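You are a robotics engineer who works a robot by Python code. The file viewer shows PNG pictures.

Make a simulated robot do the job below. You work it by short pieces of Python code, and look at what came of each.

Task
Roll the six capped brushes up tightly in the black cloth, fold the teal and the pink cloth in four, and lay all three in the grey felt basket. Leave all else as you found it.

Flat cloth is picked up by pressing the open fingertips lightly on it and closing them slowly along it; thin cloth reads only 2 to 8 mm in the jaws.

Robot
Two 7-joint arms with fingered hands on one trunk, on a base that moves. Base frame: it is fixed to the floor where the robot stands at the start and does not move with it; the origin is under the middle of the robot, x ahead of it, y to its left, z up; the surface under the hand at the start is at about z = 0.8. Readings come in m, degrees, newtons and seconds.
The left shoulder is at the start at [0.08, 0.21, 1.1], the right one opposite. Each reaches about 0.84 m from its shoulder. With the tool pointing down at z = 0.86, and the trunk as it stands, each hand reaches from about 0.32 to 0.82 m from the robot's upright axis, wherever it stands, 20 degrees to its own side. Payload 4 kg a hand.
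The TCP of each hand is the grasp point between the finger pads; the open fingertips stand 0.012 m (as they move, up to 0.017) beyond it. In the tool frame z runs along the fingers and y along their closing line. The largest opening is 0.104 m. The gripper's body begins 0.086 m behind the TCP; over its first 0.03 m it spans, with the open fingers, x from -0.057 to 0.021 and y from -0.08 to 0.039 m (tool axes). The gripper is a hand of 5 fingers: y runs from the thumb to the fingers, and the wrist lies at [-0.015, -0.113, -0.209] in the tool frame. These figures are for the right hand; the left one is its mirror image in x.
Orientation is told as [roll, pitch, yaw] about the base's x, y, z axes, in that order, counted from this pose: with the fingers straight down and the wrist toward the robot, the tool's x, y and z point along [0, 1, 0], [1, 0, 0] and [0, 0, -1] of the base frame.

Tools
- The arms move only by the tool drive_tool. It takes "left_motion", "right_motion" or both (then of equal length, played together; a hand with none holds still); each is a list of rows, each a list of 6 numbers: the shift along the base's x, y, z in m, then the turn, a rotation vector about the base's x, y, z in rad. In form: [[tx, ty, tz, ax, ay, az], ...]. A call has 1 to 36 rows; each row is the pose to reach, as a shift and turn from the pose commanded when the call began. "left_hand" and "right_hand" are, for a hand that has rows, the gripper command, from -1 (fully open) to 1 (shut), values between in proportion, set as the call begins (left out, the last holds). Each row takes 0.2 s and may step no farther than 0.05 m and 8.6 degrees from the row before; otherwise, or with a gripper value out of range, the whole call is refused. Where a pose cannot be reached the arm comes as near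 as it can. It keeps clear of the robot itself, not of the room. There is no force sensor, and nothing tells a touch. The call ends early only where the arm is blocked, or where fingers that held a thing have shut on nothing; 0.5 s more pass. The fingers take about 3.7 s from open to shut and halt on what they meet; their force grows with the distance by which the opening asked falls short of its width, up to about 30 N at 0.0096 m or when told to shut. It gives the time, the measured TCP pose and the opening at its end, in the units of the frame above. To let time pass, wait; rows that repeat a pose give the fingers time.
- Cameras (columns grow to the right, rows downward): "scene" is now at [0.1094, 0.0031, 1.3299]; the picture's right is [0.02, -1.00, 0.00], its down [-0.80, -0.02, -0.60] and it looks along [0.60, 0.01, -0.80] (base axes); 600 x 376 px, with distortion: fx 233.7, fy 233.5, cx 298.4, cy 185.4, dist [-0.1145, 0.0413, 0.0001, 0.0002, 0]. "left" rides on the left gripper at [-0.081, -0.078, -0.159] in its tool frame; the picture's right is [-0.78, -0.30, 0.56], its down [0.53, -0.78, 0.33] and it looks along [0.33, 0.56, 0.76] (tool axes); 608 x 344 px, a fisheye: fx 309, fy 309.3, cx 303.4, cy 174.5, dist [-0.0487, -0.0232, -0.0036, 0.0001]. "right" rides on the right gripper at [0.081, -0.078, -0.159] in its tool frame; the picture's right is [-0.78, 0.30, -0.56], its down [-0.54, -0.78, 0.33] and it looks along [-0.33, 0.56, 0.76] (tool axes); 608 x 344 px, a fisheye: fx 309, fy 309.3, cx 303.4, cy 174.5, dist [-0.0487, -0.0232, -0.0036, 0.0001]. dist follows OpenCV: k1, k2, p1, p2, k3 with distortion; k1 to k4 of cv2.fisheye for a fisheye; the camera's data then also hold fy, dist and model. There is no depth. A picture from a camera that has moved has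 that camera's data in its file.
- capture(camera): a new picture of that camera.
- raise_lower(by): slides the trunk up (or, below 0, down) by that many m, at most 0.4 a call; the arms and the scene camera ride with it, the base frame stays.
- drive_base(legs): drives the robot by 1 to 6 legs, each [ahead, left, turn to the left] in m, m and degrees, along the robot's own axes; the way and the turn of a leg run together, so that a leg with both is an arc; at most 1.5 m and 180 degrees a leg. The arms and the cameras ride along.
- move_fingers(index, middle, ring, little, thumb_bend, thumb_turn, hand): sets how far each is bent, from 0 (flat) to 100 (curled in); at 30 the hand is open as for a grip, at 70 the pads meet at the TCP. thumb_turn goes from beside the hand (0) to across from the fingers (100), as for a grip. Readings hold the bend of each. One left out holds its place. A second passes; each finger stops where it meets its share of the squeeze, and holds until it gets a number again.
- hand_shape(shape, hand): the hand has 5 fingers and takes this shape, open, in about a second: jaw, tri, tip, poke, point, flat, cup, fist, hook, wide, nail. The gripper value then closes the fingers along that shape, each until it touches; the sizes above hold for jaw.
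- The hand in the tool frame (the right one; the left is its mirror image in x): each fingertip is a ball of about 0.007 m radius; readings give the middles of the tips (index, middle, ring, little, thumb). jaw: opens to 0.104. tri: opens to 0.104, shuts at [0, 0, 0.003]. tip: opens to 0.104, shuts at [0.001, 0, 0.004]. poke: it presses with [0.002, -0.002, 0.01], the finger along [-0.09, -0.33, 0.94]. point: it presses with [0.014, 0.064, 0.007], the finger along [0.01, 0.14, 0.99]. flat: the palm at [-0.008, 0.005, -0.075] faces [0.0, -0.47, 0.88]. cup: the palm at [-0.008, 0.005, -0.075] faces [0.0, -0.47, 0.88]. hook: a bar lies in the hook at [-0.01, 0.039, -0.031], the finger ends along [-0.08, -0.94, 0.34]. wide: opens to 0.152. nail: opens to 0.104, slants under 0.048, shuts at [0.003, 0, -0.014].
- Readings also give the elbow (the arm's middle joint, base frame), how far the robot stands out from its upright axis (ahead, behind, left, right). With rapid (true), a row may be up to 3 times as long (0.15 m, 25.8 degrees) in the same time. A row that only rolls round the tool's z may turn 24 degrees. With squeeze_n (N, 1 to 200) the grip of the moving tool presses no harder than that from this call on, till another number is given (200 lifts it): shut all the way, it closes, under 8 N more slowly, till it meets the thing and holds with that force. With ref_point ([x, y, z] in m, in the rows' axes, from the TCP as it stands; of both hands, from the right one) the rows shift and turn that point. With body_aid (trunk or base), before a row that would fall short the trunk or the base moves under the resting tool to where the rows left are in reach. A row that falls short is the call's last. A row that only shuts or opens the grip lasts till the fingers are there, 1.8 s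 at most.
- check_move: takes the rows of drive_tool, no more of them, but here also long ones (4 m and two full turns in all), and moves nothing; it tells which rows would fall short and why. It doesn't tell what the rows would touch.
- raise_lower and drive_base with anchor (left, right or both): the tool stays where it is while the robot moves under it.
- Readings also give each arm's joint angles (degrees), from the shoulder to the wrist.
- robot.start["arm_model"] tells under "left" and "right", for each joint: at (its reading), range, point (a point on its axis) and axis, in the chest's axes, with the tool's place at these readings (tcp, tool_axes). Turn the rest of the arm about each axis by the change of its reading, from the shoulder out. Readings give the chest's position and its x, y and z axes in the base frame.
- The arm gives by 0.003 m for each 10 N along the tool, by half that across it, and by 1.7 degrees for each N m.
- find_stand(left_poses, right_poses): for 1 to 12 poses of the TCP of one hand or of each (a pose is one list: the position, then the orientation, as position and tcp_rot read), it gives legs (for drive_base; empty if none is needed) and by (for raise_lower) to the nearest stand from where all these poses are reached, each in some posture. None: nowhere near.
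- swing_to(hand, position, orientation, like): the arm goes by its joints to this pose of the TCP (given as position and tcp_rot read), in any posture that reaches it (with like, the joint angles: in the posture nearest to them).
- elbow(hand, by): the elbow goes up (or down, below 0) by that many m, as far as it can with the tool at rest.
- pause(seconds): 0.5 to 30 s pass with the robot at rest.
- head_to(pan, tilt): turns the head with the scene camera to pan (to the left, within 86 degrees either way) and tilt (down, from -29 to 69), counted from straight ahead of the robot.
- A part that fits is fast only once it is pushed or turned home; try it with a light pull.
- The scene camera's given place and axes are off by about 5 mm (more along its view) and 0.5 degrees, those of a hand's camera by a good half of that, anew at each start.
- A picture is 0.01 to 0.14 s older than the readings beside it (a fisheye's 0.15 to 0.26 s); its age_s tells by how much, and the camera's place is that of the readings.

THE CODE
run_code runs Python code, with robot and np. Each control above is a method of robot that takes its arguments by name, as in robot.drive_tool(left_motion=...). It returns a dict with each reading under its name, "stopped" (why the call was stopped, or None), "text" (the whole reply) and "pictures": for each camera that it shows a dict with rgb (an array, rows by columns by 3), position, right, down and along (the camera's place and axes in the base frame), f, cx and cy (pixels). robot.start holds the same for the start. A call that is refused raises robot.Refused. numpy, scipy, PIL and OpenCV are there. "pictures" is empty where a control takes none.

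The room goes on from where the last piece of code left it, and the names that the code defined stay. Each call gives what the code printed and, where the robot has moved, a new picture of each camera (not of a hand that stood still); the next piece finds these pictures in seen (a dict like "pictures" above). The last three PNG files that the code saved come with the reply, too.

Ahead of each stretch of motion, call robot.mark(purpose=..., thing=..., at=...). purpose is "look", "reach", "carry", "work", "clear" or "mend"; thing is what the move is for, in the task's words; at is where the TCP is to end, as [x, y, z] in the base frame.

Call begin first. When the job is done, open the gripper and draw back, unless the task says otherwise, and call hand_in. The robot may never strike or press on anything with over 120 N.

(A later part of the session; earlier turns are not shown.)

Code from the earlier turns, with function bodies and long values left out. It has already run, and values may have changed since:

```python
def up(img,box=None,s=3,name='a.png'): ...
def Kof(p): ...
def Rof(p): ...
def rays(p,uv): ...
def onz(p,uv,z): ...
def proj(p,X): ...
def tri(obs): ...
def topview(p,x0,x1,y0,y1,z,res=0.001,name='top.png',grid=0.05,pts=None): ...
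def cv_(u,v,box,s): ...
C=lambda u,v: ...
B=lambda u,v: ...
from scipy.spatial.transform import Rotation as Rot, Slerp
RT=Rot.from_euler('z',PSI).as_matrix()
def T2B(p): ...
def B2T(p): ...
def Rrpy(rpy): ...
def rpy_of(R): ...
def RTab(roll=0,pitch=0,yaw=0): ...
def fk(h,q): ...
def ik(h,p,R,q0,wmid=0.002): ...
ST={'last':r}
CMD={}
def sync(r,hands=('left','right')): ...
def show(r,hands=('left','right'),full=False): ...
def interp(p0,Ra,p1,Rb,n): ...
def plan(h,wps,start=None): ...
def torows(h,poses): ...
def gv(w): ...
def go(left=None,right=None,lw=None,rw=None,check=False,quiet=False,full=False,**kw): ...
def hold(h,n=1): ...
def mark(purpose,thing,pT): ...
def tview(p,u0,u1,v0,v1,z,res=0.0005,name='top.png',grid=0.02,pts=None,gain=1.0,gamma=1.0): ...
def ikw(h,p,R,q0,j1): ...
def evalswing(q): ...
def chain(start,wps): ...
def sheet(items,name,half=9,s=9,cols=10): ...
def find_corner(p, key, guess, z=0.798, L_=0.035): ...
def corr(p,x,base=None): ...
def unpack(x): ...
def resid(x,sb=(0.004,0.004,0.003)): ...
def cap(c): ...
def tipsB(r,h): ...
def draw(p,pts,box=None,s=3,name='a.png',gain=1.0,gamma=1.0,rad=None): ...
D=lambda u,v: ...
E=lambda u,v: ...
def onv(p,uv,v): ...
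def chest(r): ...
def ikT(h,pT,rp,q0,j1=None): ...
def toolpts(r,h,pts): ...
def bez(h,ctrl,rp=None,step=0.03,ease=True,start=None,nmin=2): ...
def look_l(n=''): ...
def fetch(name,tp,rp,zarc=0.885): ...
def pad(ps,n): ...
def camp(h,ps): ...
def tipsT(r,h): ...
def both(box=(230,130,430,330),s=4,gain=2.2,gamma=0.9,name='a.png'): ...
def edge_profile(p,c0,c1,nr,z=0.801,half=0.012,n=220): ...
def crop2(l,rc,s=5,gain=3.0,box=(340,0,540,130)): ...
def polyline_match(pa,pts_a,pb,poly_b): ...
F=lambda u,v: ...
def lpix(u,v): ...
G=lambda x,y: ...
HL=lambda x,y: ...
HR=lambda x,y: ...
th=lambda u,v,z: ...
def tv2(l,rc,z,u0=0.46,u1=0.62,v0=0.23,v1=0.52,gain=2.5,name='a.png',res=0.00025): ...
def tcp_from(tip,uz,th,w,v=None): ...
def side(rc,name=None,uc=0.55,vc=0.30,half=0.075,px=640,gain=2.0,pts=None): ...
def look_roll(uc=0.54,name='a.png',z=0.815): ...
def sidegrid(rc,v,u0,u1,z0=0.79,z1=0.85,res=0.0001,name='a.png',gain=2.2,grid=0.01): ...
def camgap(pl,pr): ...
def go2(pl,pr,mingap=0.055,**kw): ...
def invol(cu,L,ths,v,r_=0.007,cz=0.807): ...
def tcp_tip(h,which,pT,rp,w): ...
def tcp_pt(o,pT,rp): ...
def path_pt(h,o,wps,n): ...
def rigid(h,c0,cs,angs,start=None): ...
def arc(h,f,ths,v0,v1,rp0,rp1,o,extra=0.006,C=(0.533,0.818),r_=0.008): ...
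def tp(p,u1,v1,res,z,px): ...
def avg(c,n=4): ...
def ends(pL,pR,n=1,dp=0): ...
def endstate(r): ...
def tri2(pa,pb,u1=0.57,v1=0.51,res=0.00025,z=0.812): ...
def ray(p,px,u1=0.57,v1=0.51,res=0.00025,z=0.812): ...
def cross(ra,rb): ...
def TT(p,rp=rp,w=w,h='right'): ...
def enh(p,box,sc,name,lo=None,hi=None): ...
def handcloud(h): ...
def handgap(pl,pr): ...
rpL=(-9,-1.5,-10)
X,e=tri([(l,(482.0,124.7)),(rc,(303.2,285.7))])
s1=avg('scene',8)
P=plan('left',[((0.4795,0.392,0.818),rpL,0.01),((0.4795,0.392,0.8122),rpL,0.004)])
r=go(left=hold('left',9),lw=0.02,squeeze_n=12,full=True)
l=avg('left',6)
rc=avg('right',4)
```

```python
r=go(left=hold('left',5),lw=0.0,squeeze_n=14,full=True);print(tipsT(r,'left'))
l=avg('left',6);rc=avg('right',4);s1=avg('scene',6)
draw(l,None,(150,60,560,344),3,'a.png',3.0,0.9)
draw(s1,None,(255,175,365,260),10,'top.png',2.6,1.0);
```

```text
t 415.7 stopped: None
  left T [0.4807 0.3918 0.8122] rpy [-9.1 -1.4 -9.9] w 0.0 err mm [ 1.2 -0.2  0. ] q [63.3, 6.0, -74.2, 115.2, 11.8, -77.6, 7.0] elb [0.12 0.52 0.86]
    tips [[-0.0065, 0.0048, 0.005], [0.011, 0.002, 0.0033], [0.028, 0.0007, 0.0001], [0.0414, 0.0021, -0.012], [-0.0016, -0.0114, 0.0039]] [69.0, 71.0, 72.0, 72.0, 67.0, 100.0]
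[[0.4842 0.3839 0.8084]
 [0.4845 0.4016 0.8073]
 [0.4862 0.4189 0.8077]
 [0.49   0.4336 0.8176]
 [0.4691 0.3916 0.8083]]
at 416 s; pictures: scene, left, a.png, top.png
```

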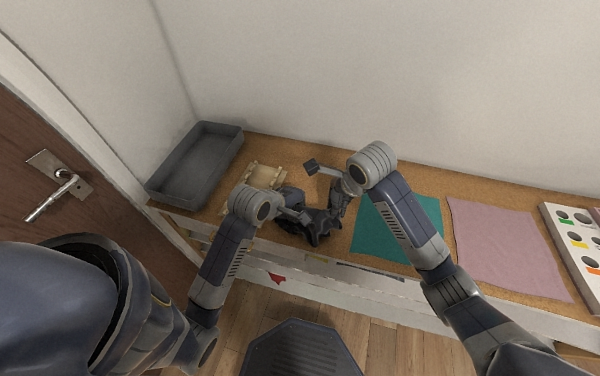

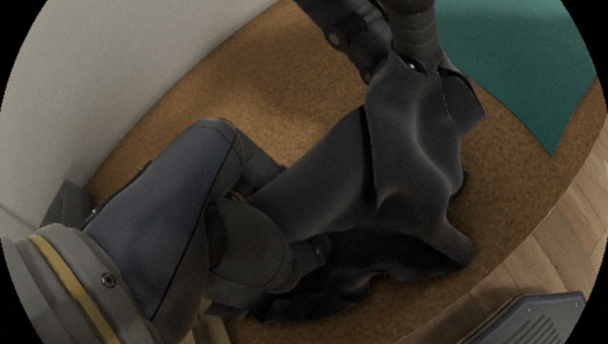

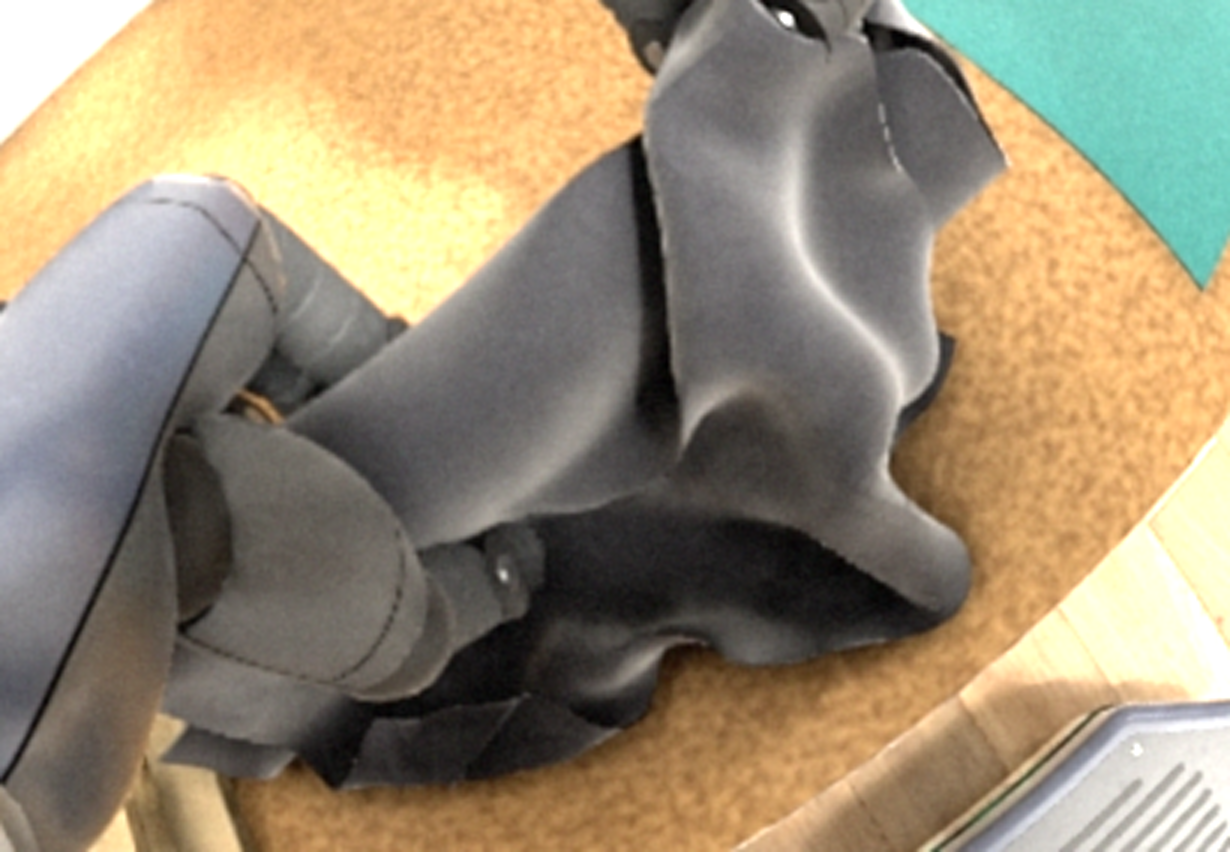

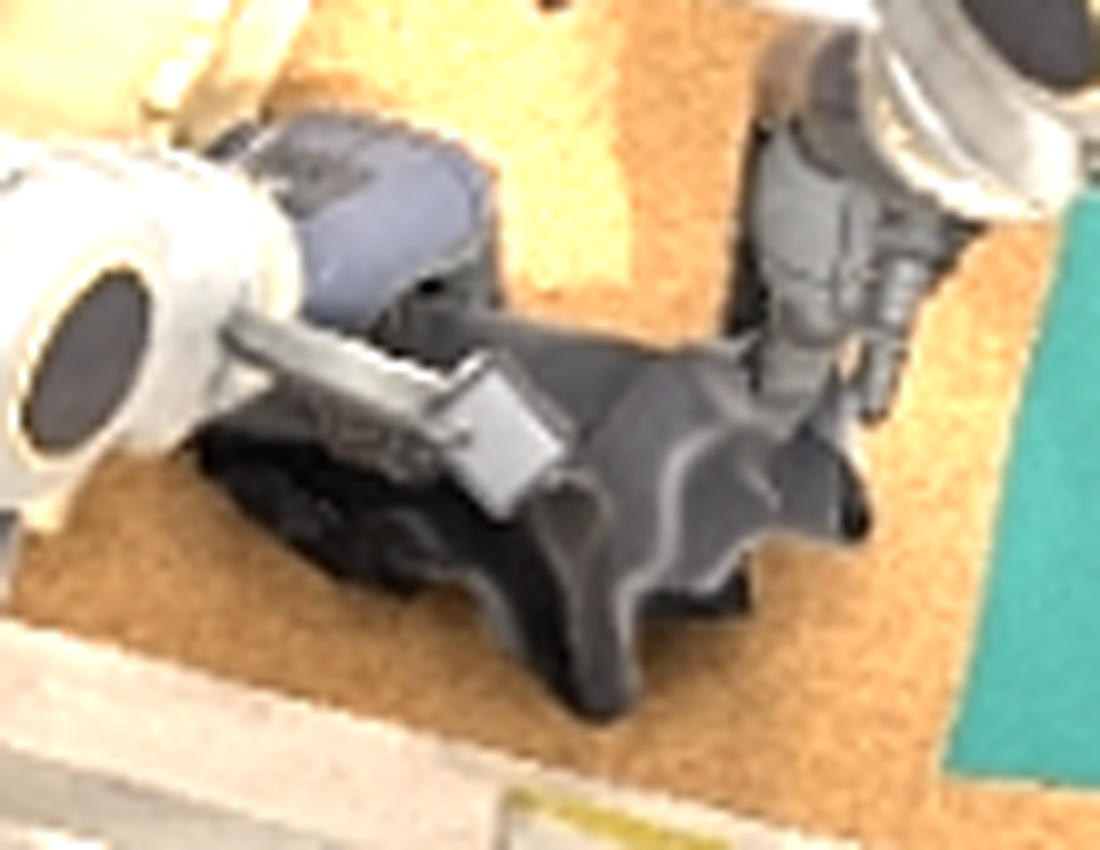

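```python
L0=B2T(CMD['left'][0]).copy();Rr0=B2T(CMD['right'][0]).copy();print(L0,Rr0)
mark('carry','black cloth roll',L0+(0.01,-0.003,0.042))
pl=[];pr=[]
for s in np.linspace(0,1,9)[1:]:
    e=3*s*s-2*s**3;lev=min(1,s*2.5)*0.011
    d=np.array((0.010*e,-0.003*e,0.031*e))
    pl.append((T2B(L0+d+(0,0,lev)),CMD['left'][1]));pr.append((T2B(Rr0+d),CMD['right'][1]))
print(handgap(pl,pr).min())
r=go2(pl,pr,squeeze_n=18)
l=avg('left',6);rc=avg('right',4);s1=avg('scene',6)
draw(l,None,(120,0,560,344),3,'a.png',3.0,0.9)
draw(s1,None,(235,155,365,260),9,'top.png',2.6,1.0);
```

```text
[0.4795 0.392  0.8122] [0.4837 0.3038 0.8651]
0.03730584564915385
cam gap 0.090 8 8 every row is in reach
t 417.9 stopped: None
  left T [0.4901 0.3892 0.8543] rpy [-9.1 -1.5 -9.8] w 0.0 err mm [0.6 0.2 0.1] q [51.1, 20.3, -68.1, 117.5, 18.1, -83.9, 20.1] elb [0.17 0.58 0.88]
  right T [0.4941 0.2997 0.8968] rpy [ 7.9 19.8 12. ] w 0.0 err mm [ 0.5 -1.1  0.7] q [2.9, 47.4, -44.2, 93.2, 30.9, -107.0, 43.6] elb [0.34 0.05 0.95]
at 418 s; pictures: scene, right, left, a.png, top.png
```

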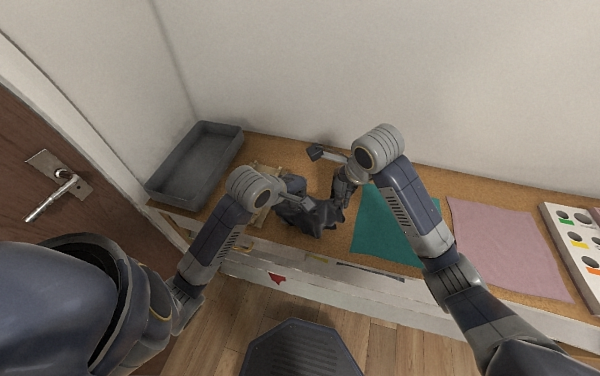

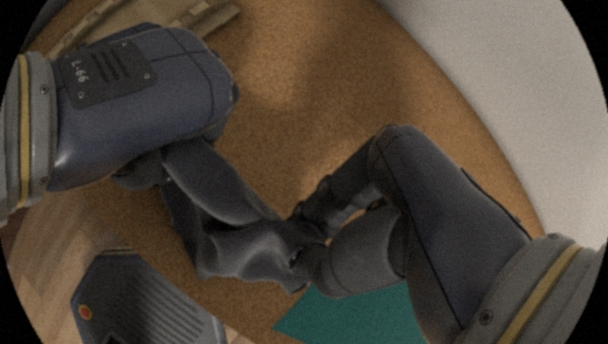

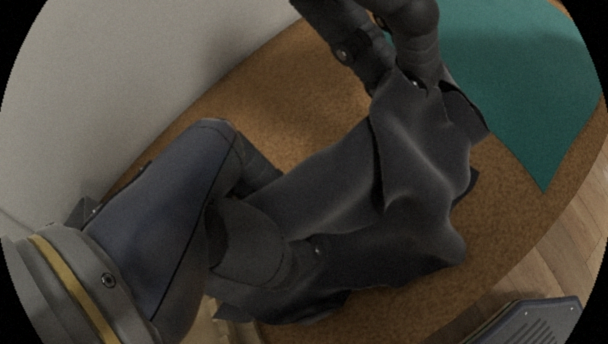

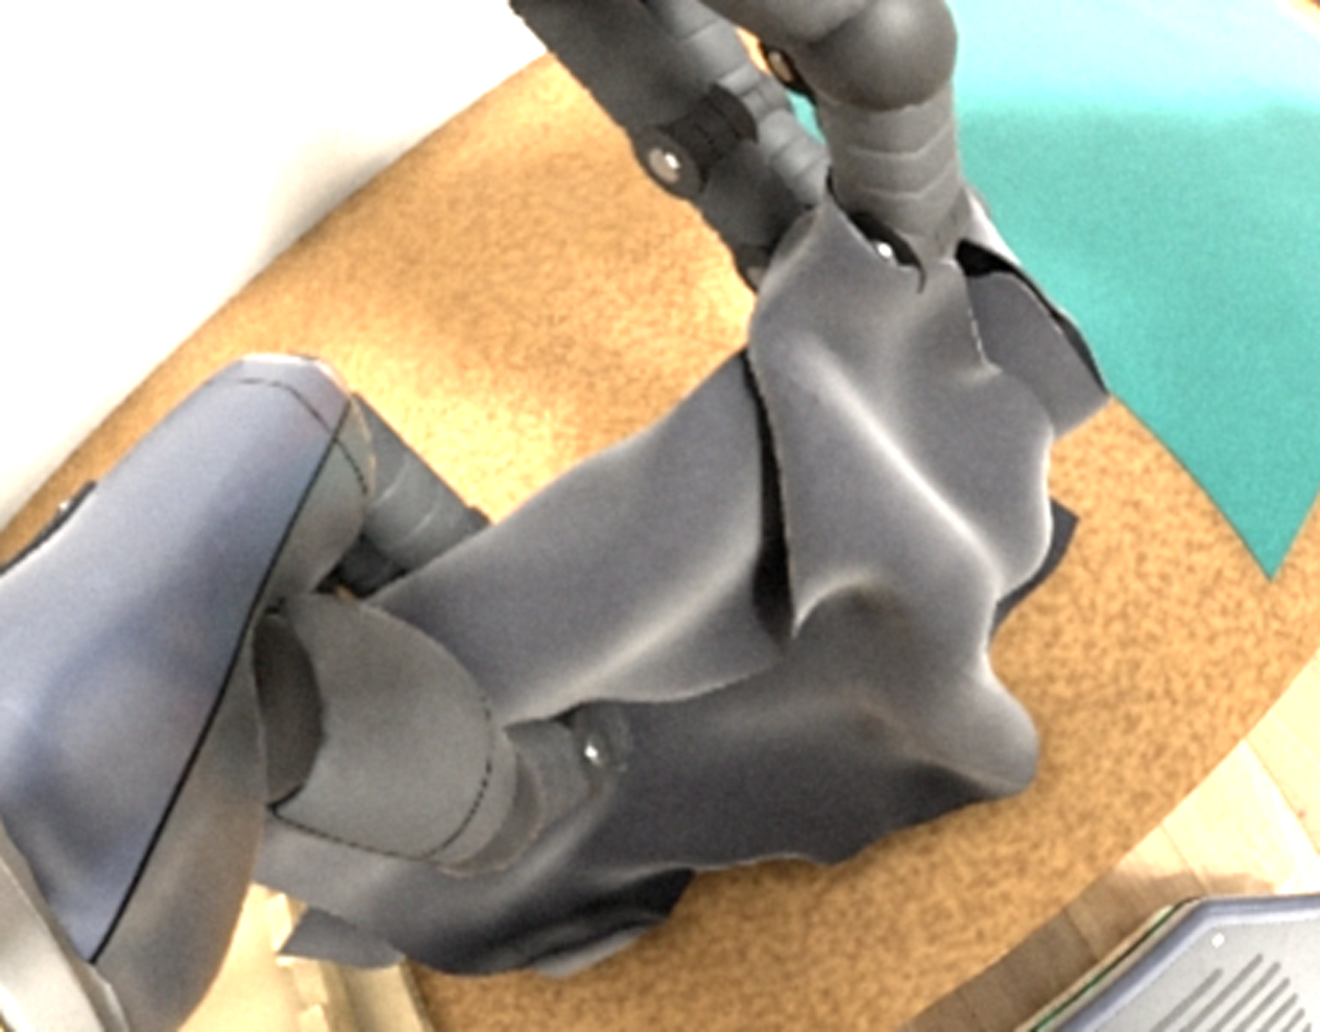

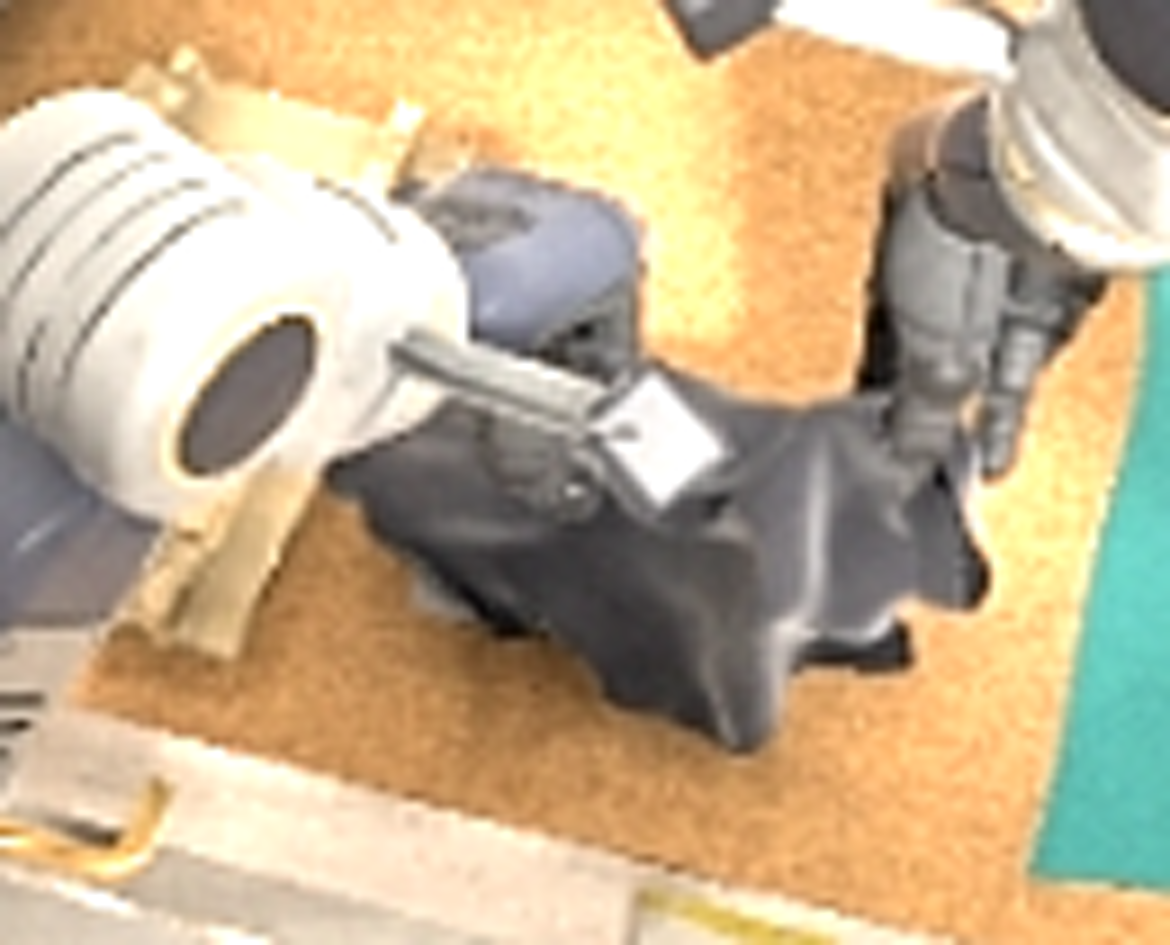

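```python
L1=B2T(CMD['left'][0]).copy();DR=B2T(CMD['right'][0])-L1;print(L1,DR)
top=(0.592,0.374,0.935)
mark('work','black cloth roll',top)
pl=bez('left',[(0.505,0.385,0.905),(0.55,0.378,0.935),top],None,step=0.018)
pr=[(p+T2B(DR),CMD['right'][1]) for p,R in pl]
r=go2(pl,pr)
l=avg('left',6);rc=avg('right',4);s1=avg('scene',6)
draw(l,None,(120,0,560,344),3,'a.png',3.0,0.9)
draw(s1,None,(235,105,385,230),8,'top.png',2.6,1.0);
```

```text
[0.4895 0.389  0.8542] [ 0.0042 -0.0882  0.0419]
cam gap 0.090 11 11 every row is in reach
t 420.6 stopped: None
  left T [0.5932 0.3737 0.9346] rpy [-9.  -1.4 -9.8] w 0.0 err mm [ 1.2 -0.3 -0.4] q [28.3, 49.4, -51.5, 98.7, 33.6, -86.8, 30.5] elb [0.31 0.61 0.96]
  right T [0.5974 0.2844 0.9768] rpy [ 7.9 19.9 12. ] w 0.0 err mm [ 1.2 -1.4 -0.1] q [0.0, 67.5, -37.0, 69.1, 38.3, -105.3, 33.3] elb [0.4  0.06 1.03]
at 421 s; pictures: scene, right, left, a.png, top.png
```

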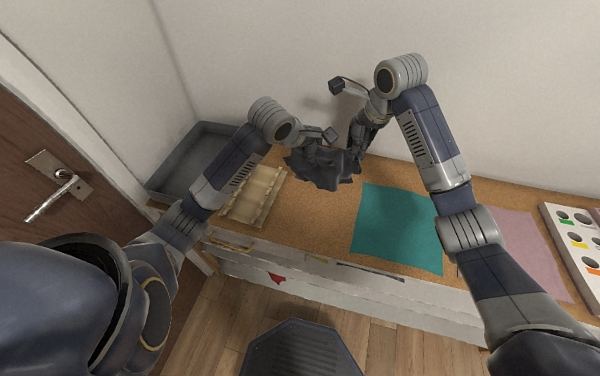

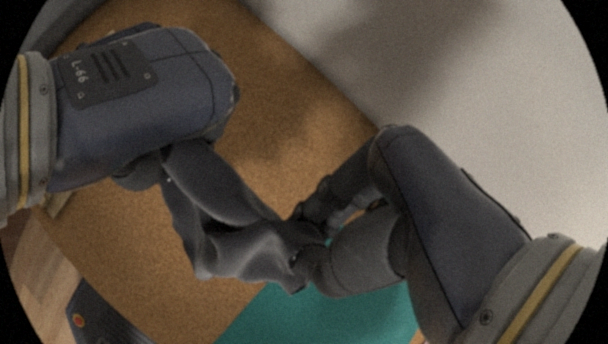

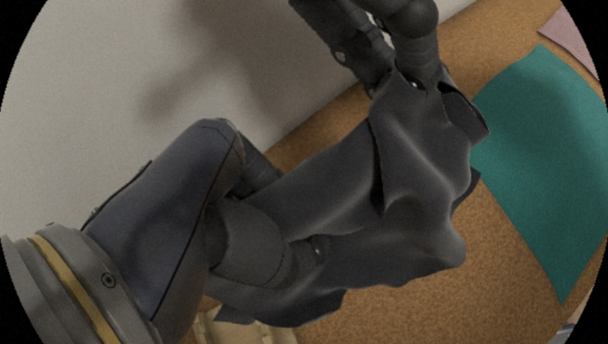

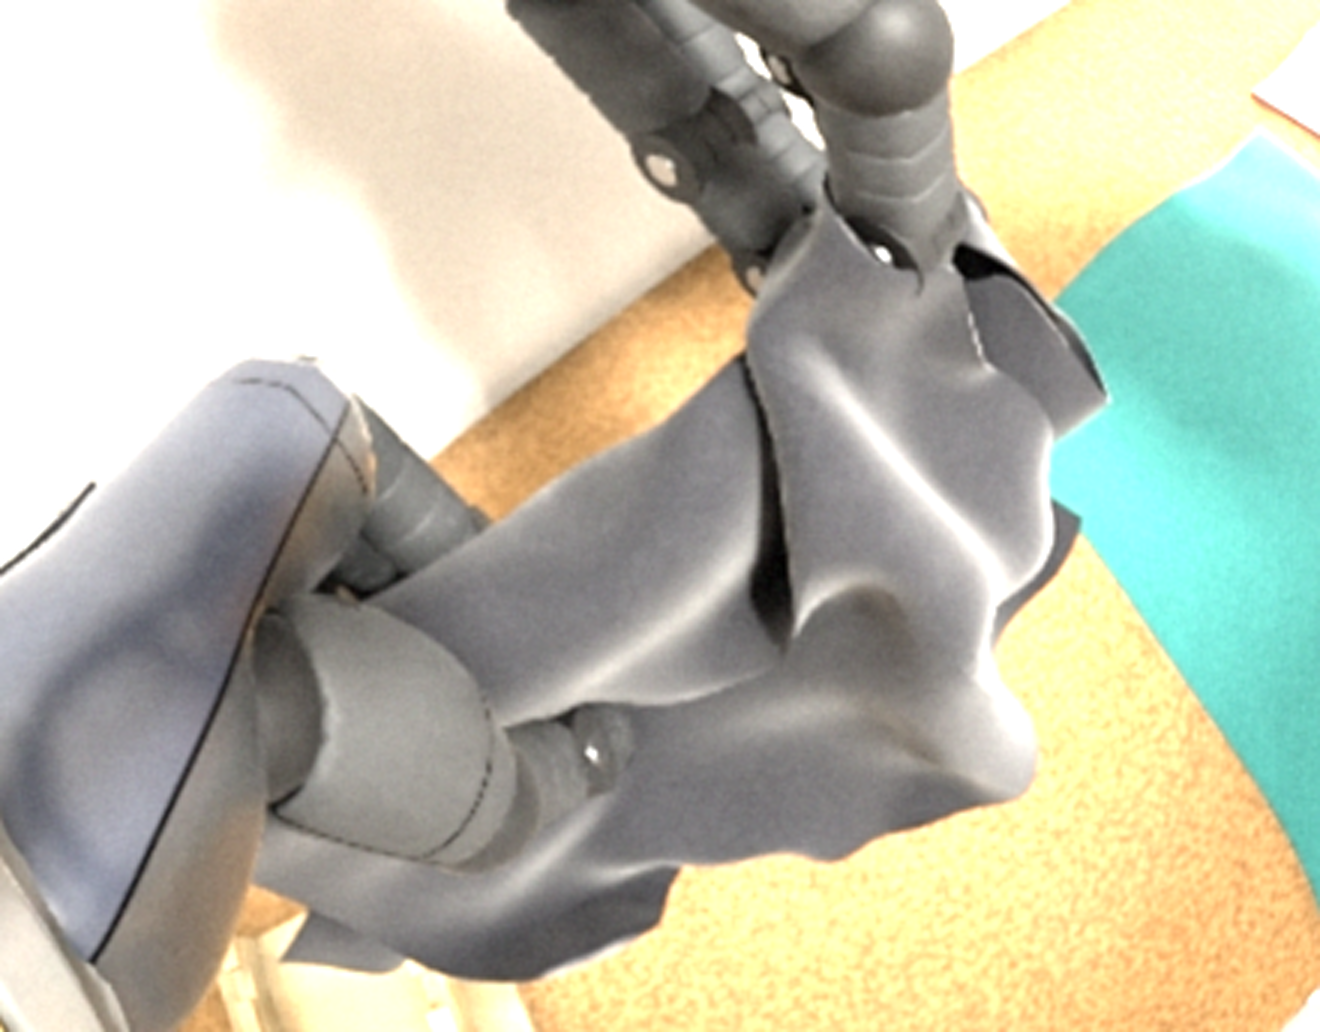

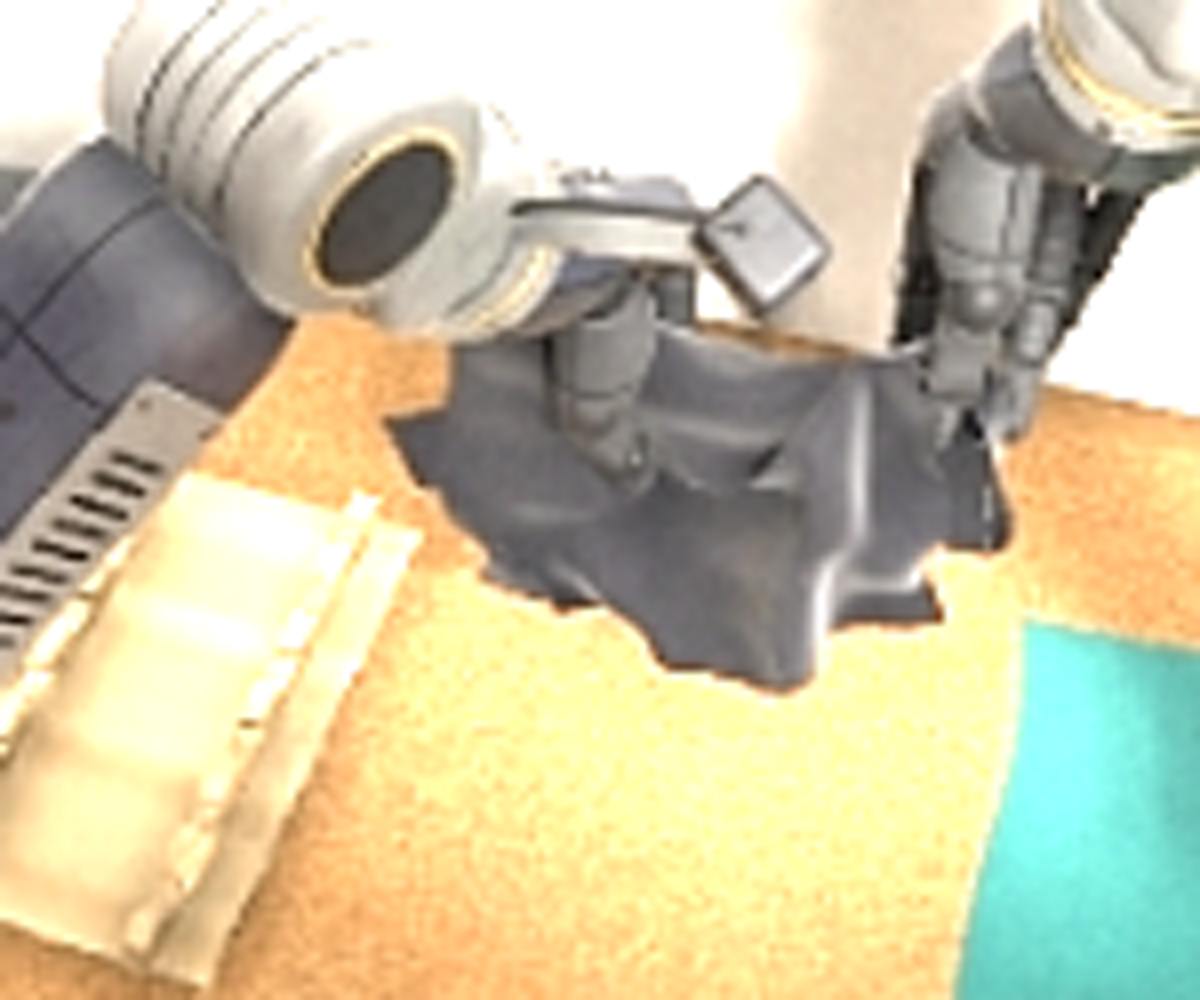

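```python
def lp(x,y): return (x/3+120-0.33,y/3-0.33)
def sp(x,y): return (x/8+235-0.44,y/8+105-0.44)
for n,a,b in[('R corner',(1080,518),(940,615)),('ridge tip',(1020,795),(800,688)),('flap L corner',(283,960),(388,420)),('curl',(668,915),(565,607)),('hem mid',(830,860),(665,665)),('sling R',(1108,400),(1003,547)),('fold',(790,640),(752,478))]:
    X,e=tri([(l,lp(*a)),(s1,sp(*b))]);print(n,B2T(X).round(3),np.round(e[0]*2000,1))
print(tipsT(ST['last'],'left'));print(tipsT(ST['last'],'right'))
```

```text
R corner [0.557 0.265 0.92 ] 1.1
ridge tip [0.524 0.308 0.909] 5.3
flap L corner [0.574 0.457 0.944] 0.1
curl [0.552 0.389 0.891] 0.3
hem mid [0.542 0.352 0.883] 0.4
sling R [0.563 0.253 0.95 ] 3.2
fold [0.561 0.331 0.963] 2.1
[[0.5994 0.3712 0.9309]
 [0.5951 0.3833 0.93  ]
 [0.5987 0.4008 0.9301]
 [0.601  0.4158 0.9405]
 [0.5834 0.3744 0.9311]]
[[0.5981 0.2917 0.9732]
 [0.5958 0.2746 0.9724]
 [0.6018 0.2565 0.9736]
 [0.6456 0.2496 0.9686]
 [0.5871 0.2831 0.9784]]
at 421 s; pictures: none, as the robot has not moved
```

```python
RL0=RT.T@CMD['left'][1];RR0=RT.T@CMD['right'][1]
def duo(pT,ang):
    """left TCP at pT, both hands tipped by ang (deg, negative = fingertips forward) about the roll's axis"""
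    Q=Rot.from_euler('y',ang,degrees=True).as_matrix()
    c=Q@np.array((0,0,0.025))
    pr_=np.array(pT)+np.array((DR[0],DR[1],0.017))+c
    return (T2B(pT),RT@Q@RL0),(T2B(pr_),RT@Q@RR0)
a,b=duo((0.6,0.374,0.9),-35);print(rpy_of(RT.T@a[1]).round(1),rpy_of(RT.T@b[1]).round(1),B2T(b[0]))
def duopath(ctrl,angs,step=0.018,nmin=2,ease=True):
    P_=bez('left',ctrl,None,step=step,nmin=nmin,ease=ease);n=len(P_)
    out=[duo(B2T(p),np.interp((i+1)/n,np.linspace(0,1,len(angs)),angs)) for i,(p,R) in enumerate(P_)]
    return [o[0] for o in out],[o[1] for o in out]
pl,pr=duopath([(0.63,0.374,0.93),(0.64,0.374,0.885)],[0,-18,-35],nmin=8)
print(handgap(pl,pr).round(3))
r=go2(pl,pr)
l=avg('left',6);s1=avg('scene',6)
draw(l,None,(120,0,560,344),3,'a.png',3.0,0.9)
draw(s1,None,(235,105,385,230),8,'top.png',2.6,1.0);
```

```text
[ -1.9 -35.9 -12.4] [  0.9 -14.3  11.6] [0.5898 0.2858 0.9375]
[0.038 0.038 0.038 0.038 0.038 0.039 0.039 0.039]
cam gap 0.091 8 8 every row is in reach
t 422.9 stopped: None
  left T [0.641  0.3742 0.8853] rpy [ -2.  -35.9 -12.1] w 0.0 err mm [1.  0.2 0.3] q [41.9, 21.0, -63.5, 99.4, 0.3, -37.0, 21.0] elb [0.19 0.57 0.88]
  right T [0.6307 0.284  0.9227] rpy [  0.4 -14.6  11.7] w 0.0 err mm [ 0.9 -1.7  0.2] q [10.3, 46.4, -52.8, 92.1, 7.9, -76.6, 38.0] elb [0.33 0.02 0.94]
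at 424 s; pictures: scene, right, left, a.png, top.png
```

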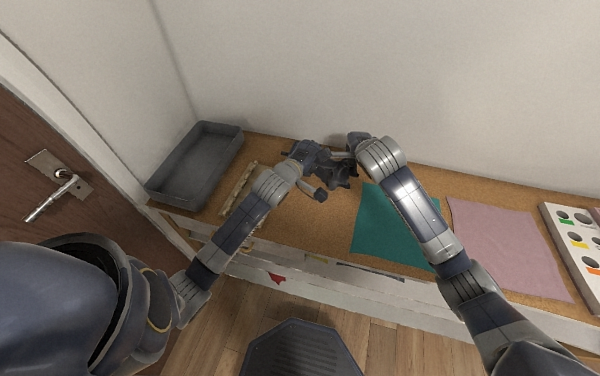

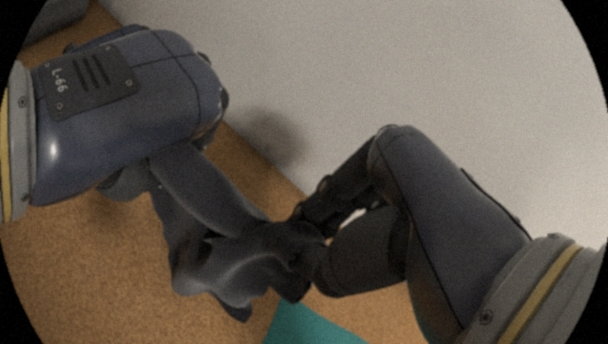

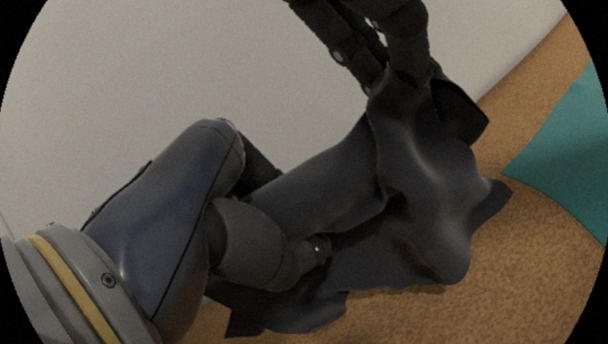

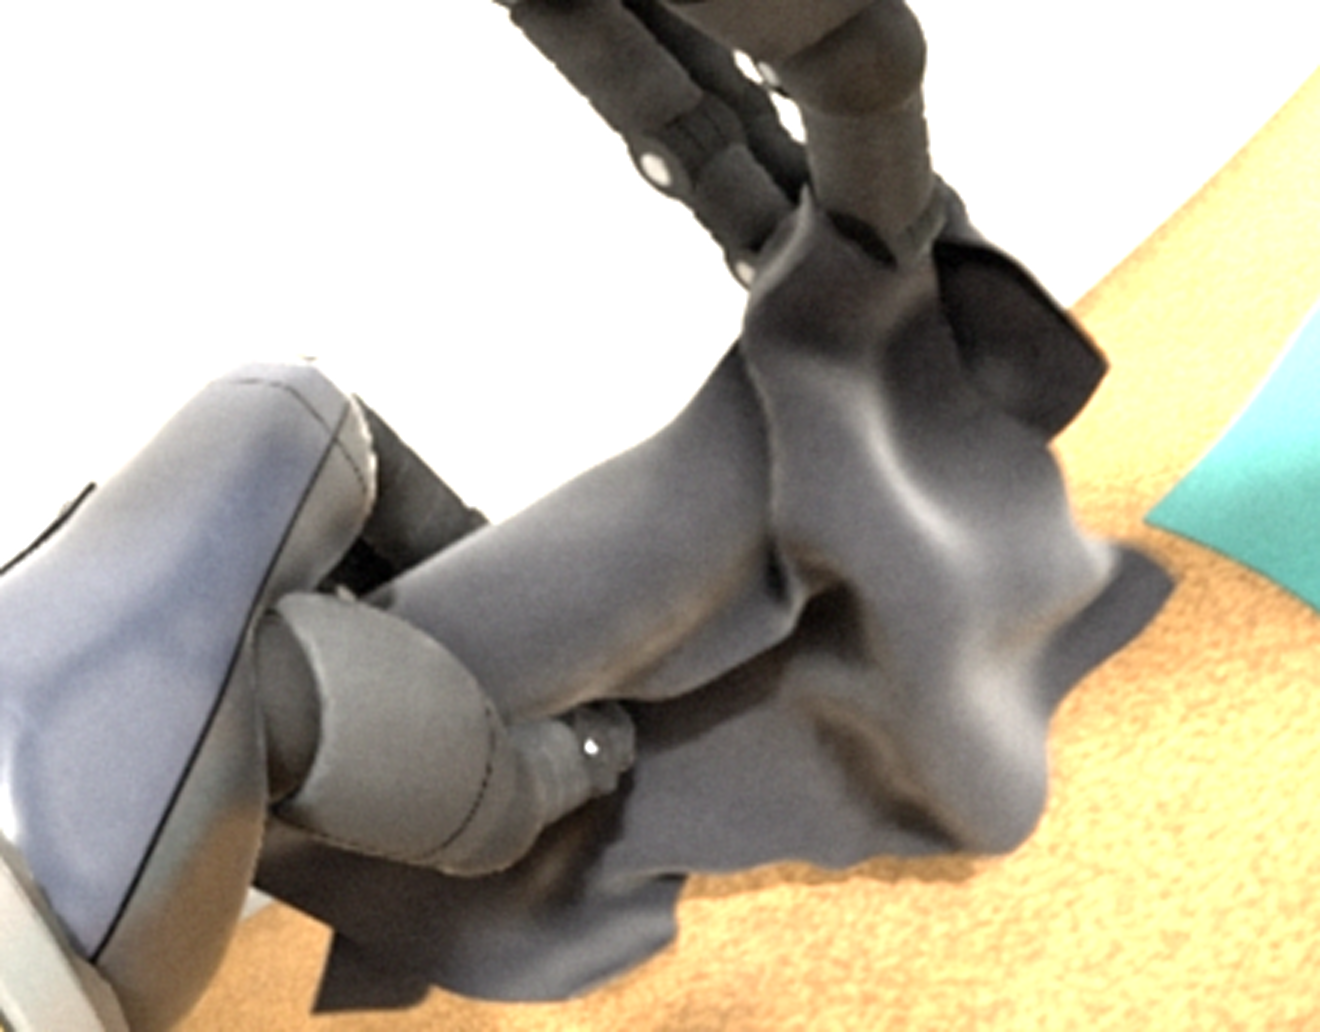

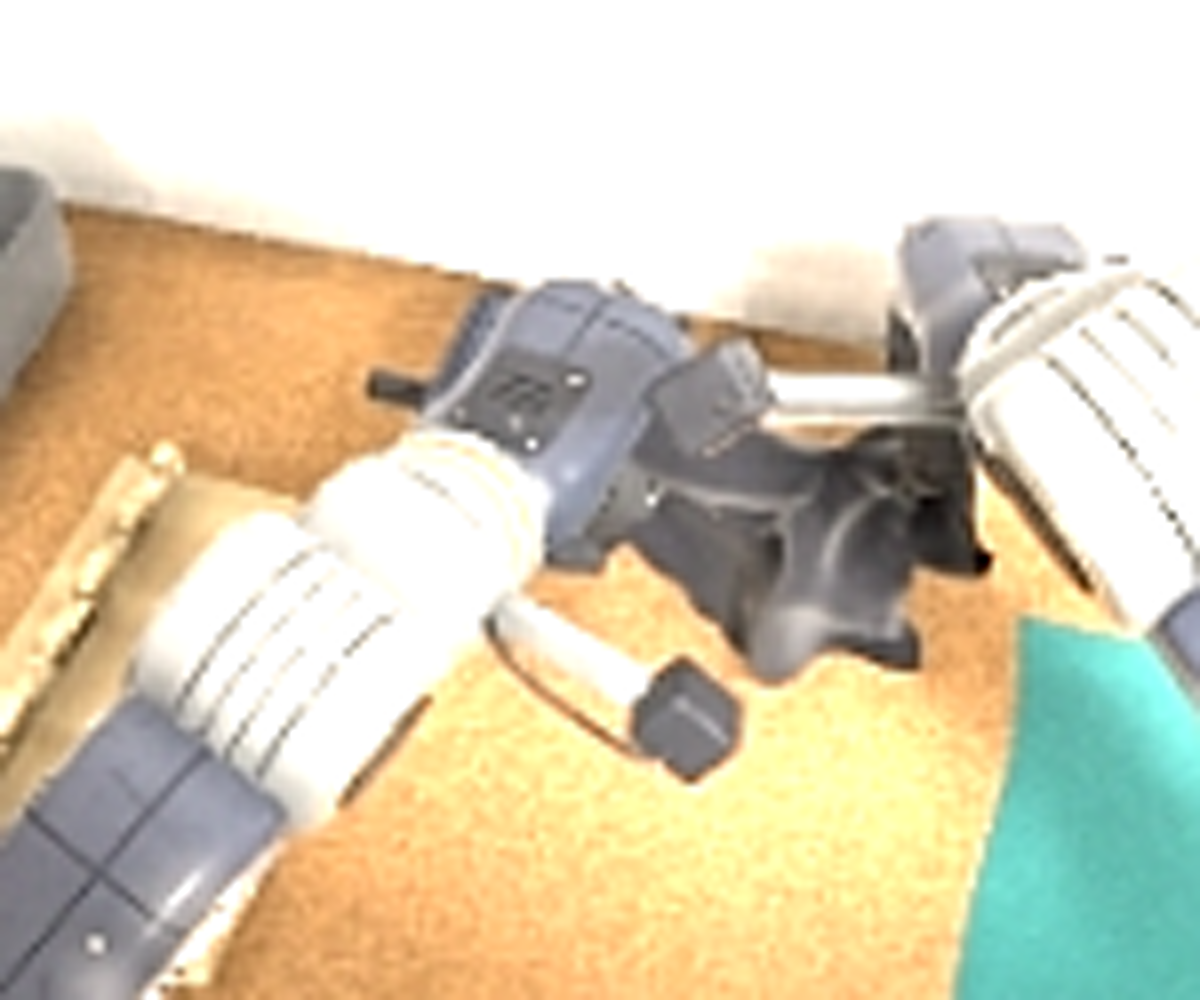

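```python
for z in(0.885,0.90,0.915): print(z,B2T(onz(s1,[sp(370,382),sp(422,393)],z)).round(3))
for n,a,b in[('R corner',(1175,580),(917,663)),('ridge tip',(1010,850),(775,680)),('sling R',(1108,370),(985,568))]:
    X,e=tri([(l,lp(*a)),(s1,sp(*b))]);print(n,B2T(X).round(3),np.round(e[0]*2000,1))
draw(s1,None,(265,135,315,175),20,'top.png',2.2,1.0);draw(l,None,(170,270,270,344),10,'a.png',2.4,1.0);
```

```text
0.885 [[0.645 0.49  0.885]
 [0.644 0.469 0.885]]
0.9 [[0.63  0.485 0.9  ]
 [0.63  0.464 0.9  ]]
0.915 [[0.616 0.479 0.915]
 [0.615 0.459 0.915]]
R corner [0.589 0.266 0.851] 0.9
ridge tip [0.61  0.317 0.797] 0.8
sling R [0.613 0.249 0.881] 1.9
at 424 s; pictures: top.png, a.png
```

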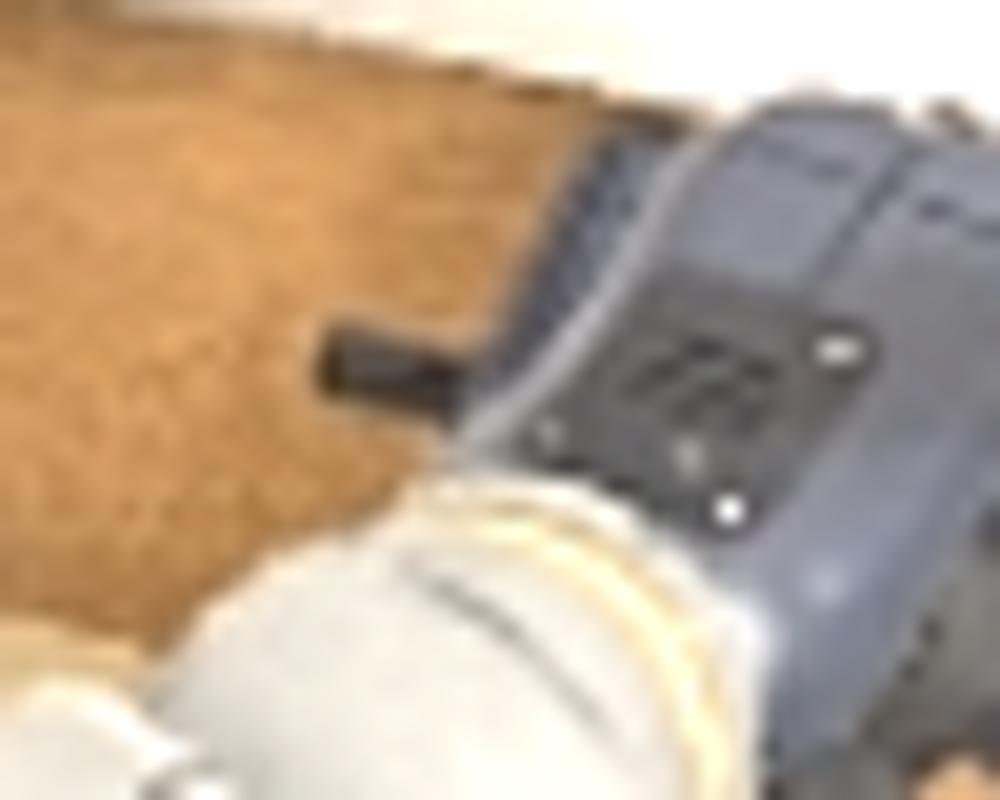

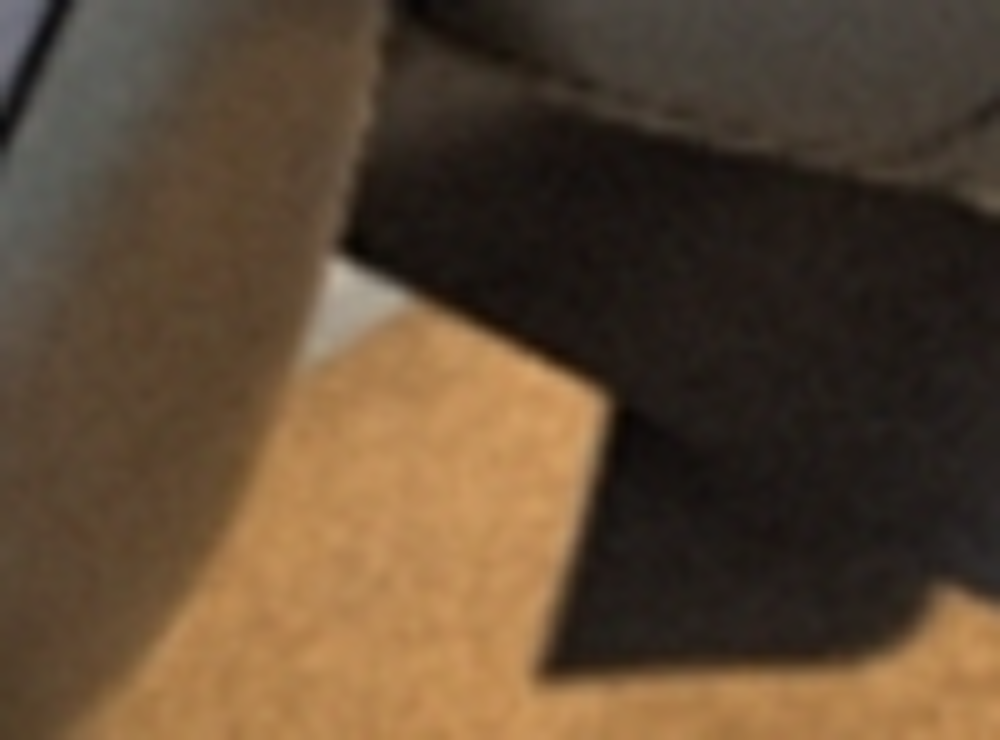

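```python
mark('work','black cloth roll',(0.54,0.364,0.819))
pl,pr=duopath([(0.625,0.372,0.862),(0.60,0.366,0.824),(0.54,0.364,0.819)],[-35,-35,-35,-28],step=0.011)
n=len(pl);pr=[(p-np.array((0,0,0.007*min(1,2*(i+1)/n))),R) for i,(p,R) in enumerate(pr)]
print(handgap(pl,pr).round(3))
r=go2(pl,pr)
l=avg('left',6);s1=avg('scene',6);rc=avg('right',6)
draw(l,None,(120,0,560,344),3,'a.png',3.0,0.9)
draw(rc,None,(60,60,420,344),3,'b.png',3.0,0.9)
draw(s1,None,(235,125,385,250),8,'top.png',2.6,1.0);
```

```text
[0.039 0.038 0.038 0.038 0.038 0.038 0.038 0.038 0.038 0.038 0.038 0.038 0.038 0.038 0.038]
cam gap 0.087 15 15 every row is in reach
t 427.6 stopped: None
  left T [0.5405 0.3638 0.8194] rpy [ -3.6 -29.  -11.5] w 0.0 err mm [ 0.5 -0.2  0.4] q [58.7, -18.3, -59.7, 109.0, 11.8, -37.3, -26.7] elb [0.06 0.41 0.88]
  right T [0.533  0.2741 0.8514] rpy [ 2.1 -7.7 11.3] w 0.0 err mm [ 0.6 -1.7  0.3] q [18.1, 28.1, -60.5, 105.0, 0.5, -80.4, 37.7] elb [0.25 0.01 0.89]
at 429 s; pictures: scene, right, left, a.png, b.png, top.png
```

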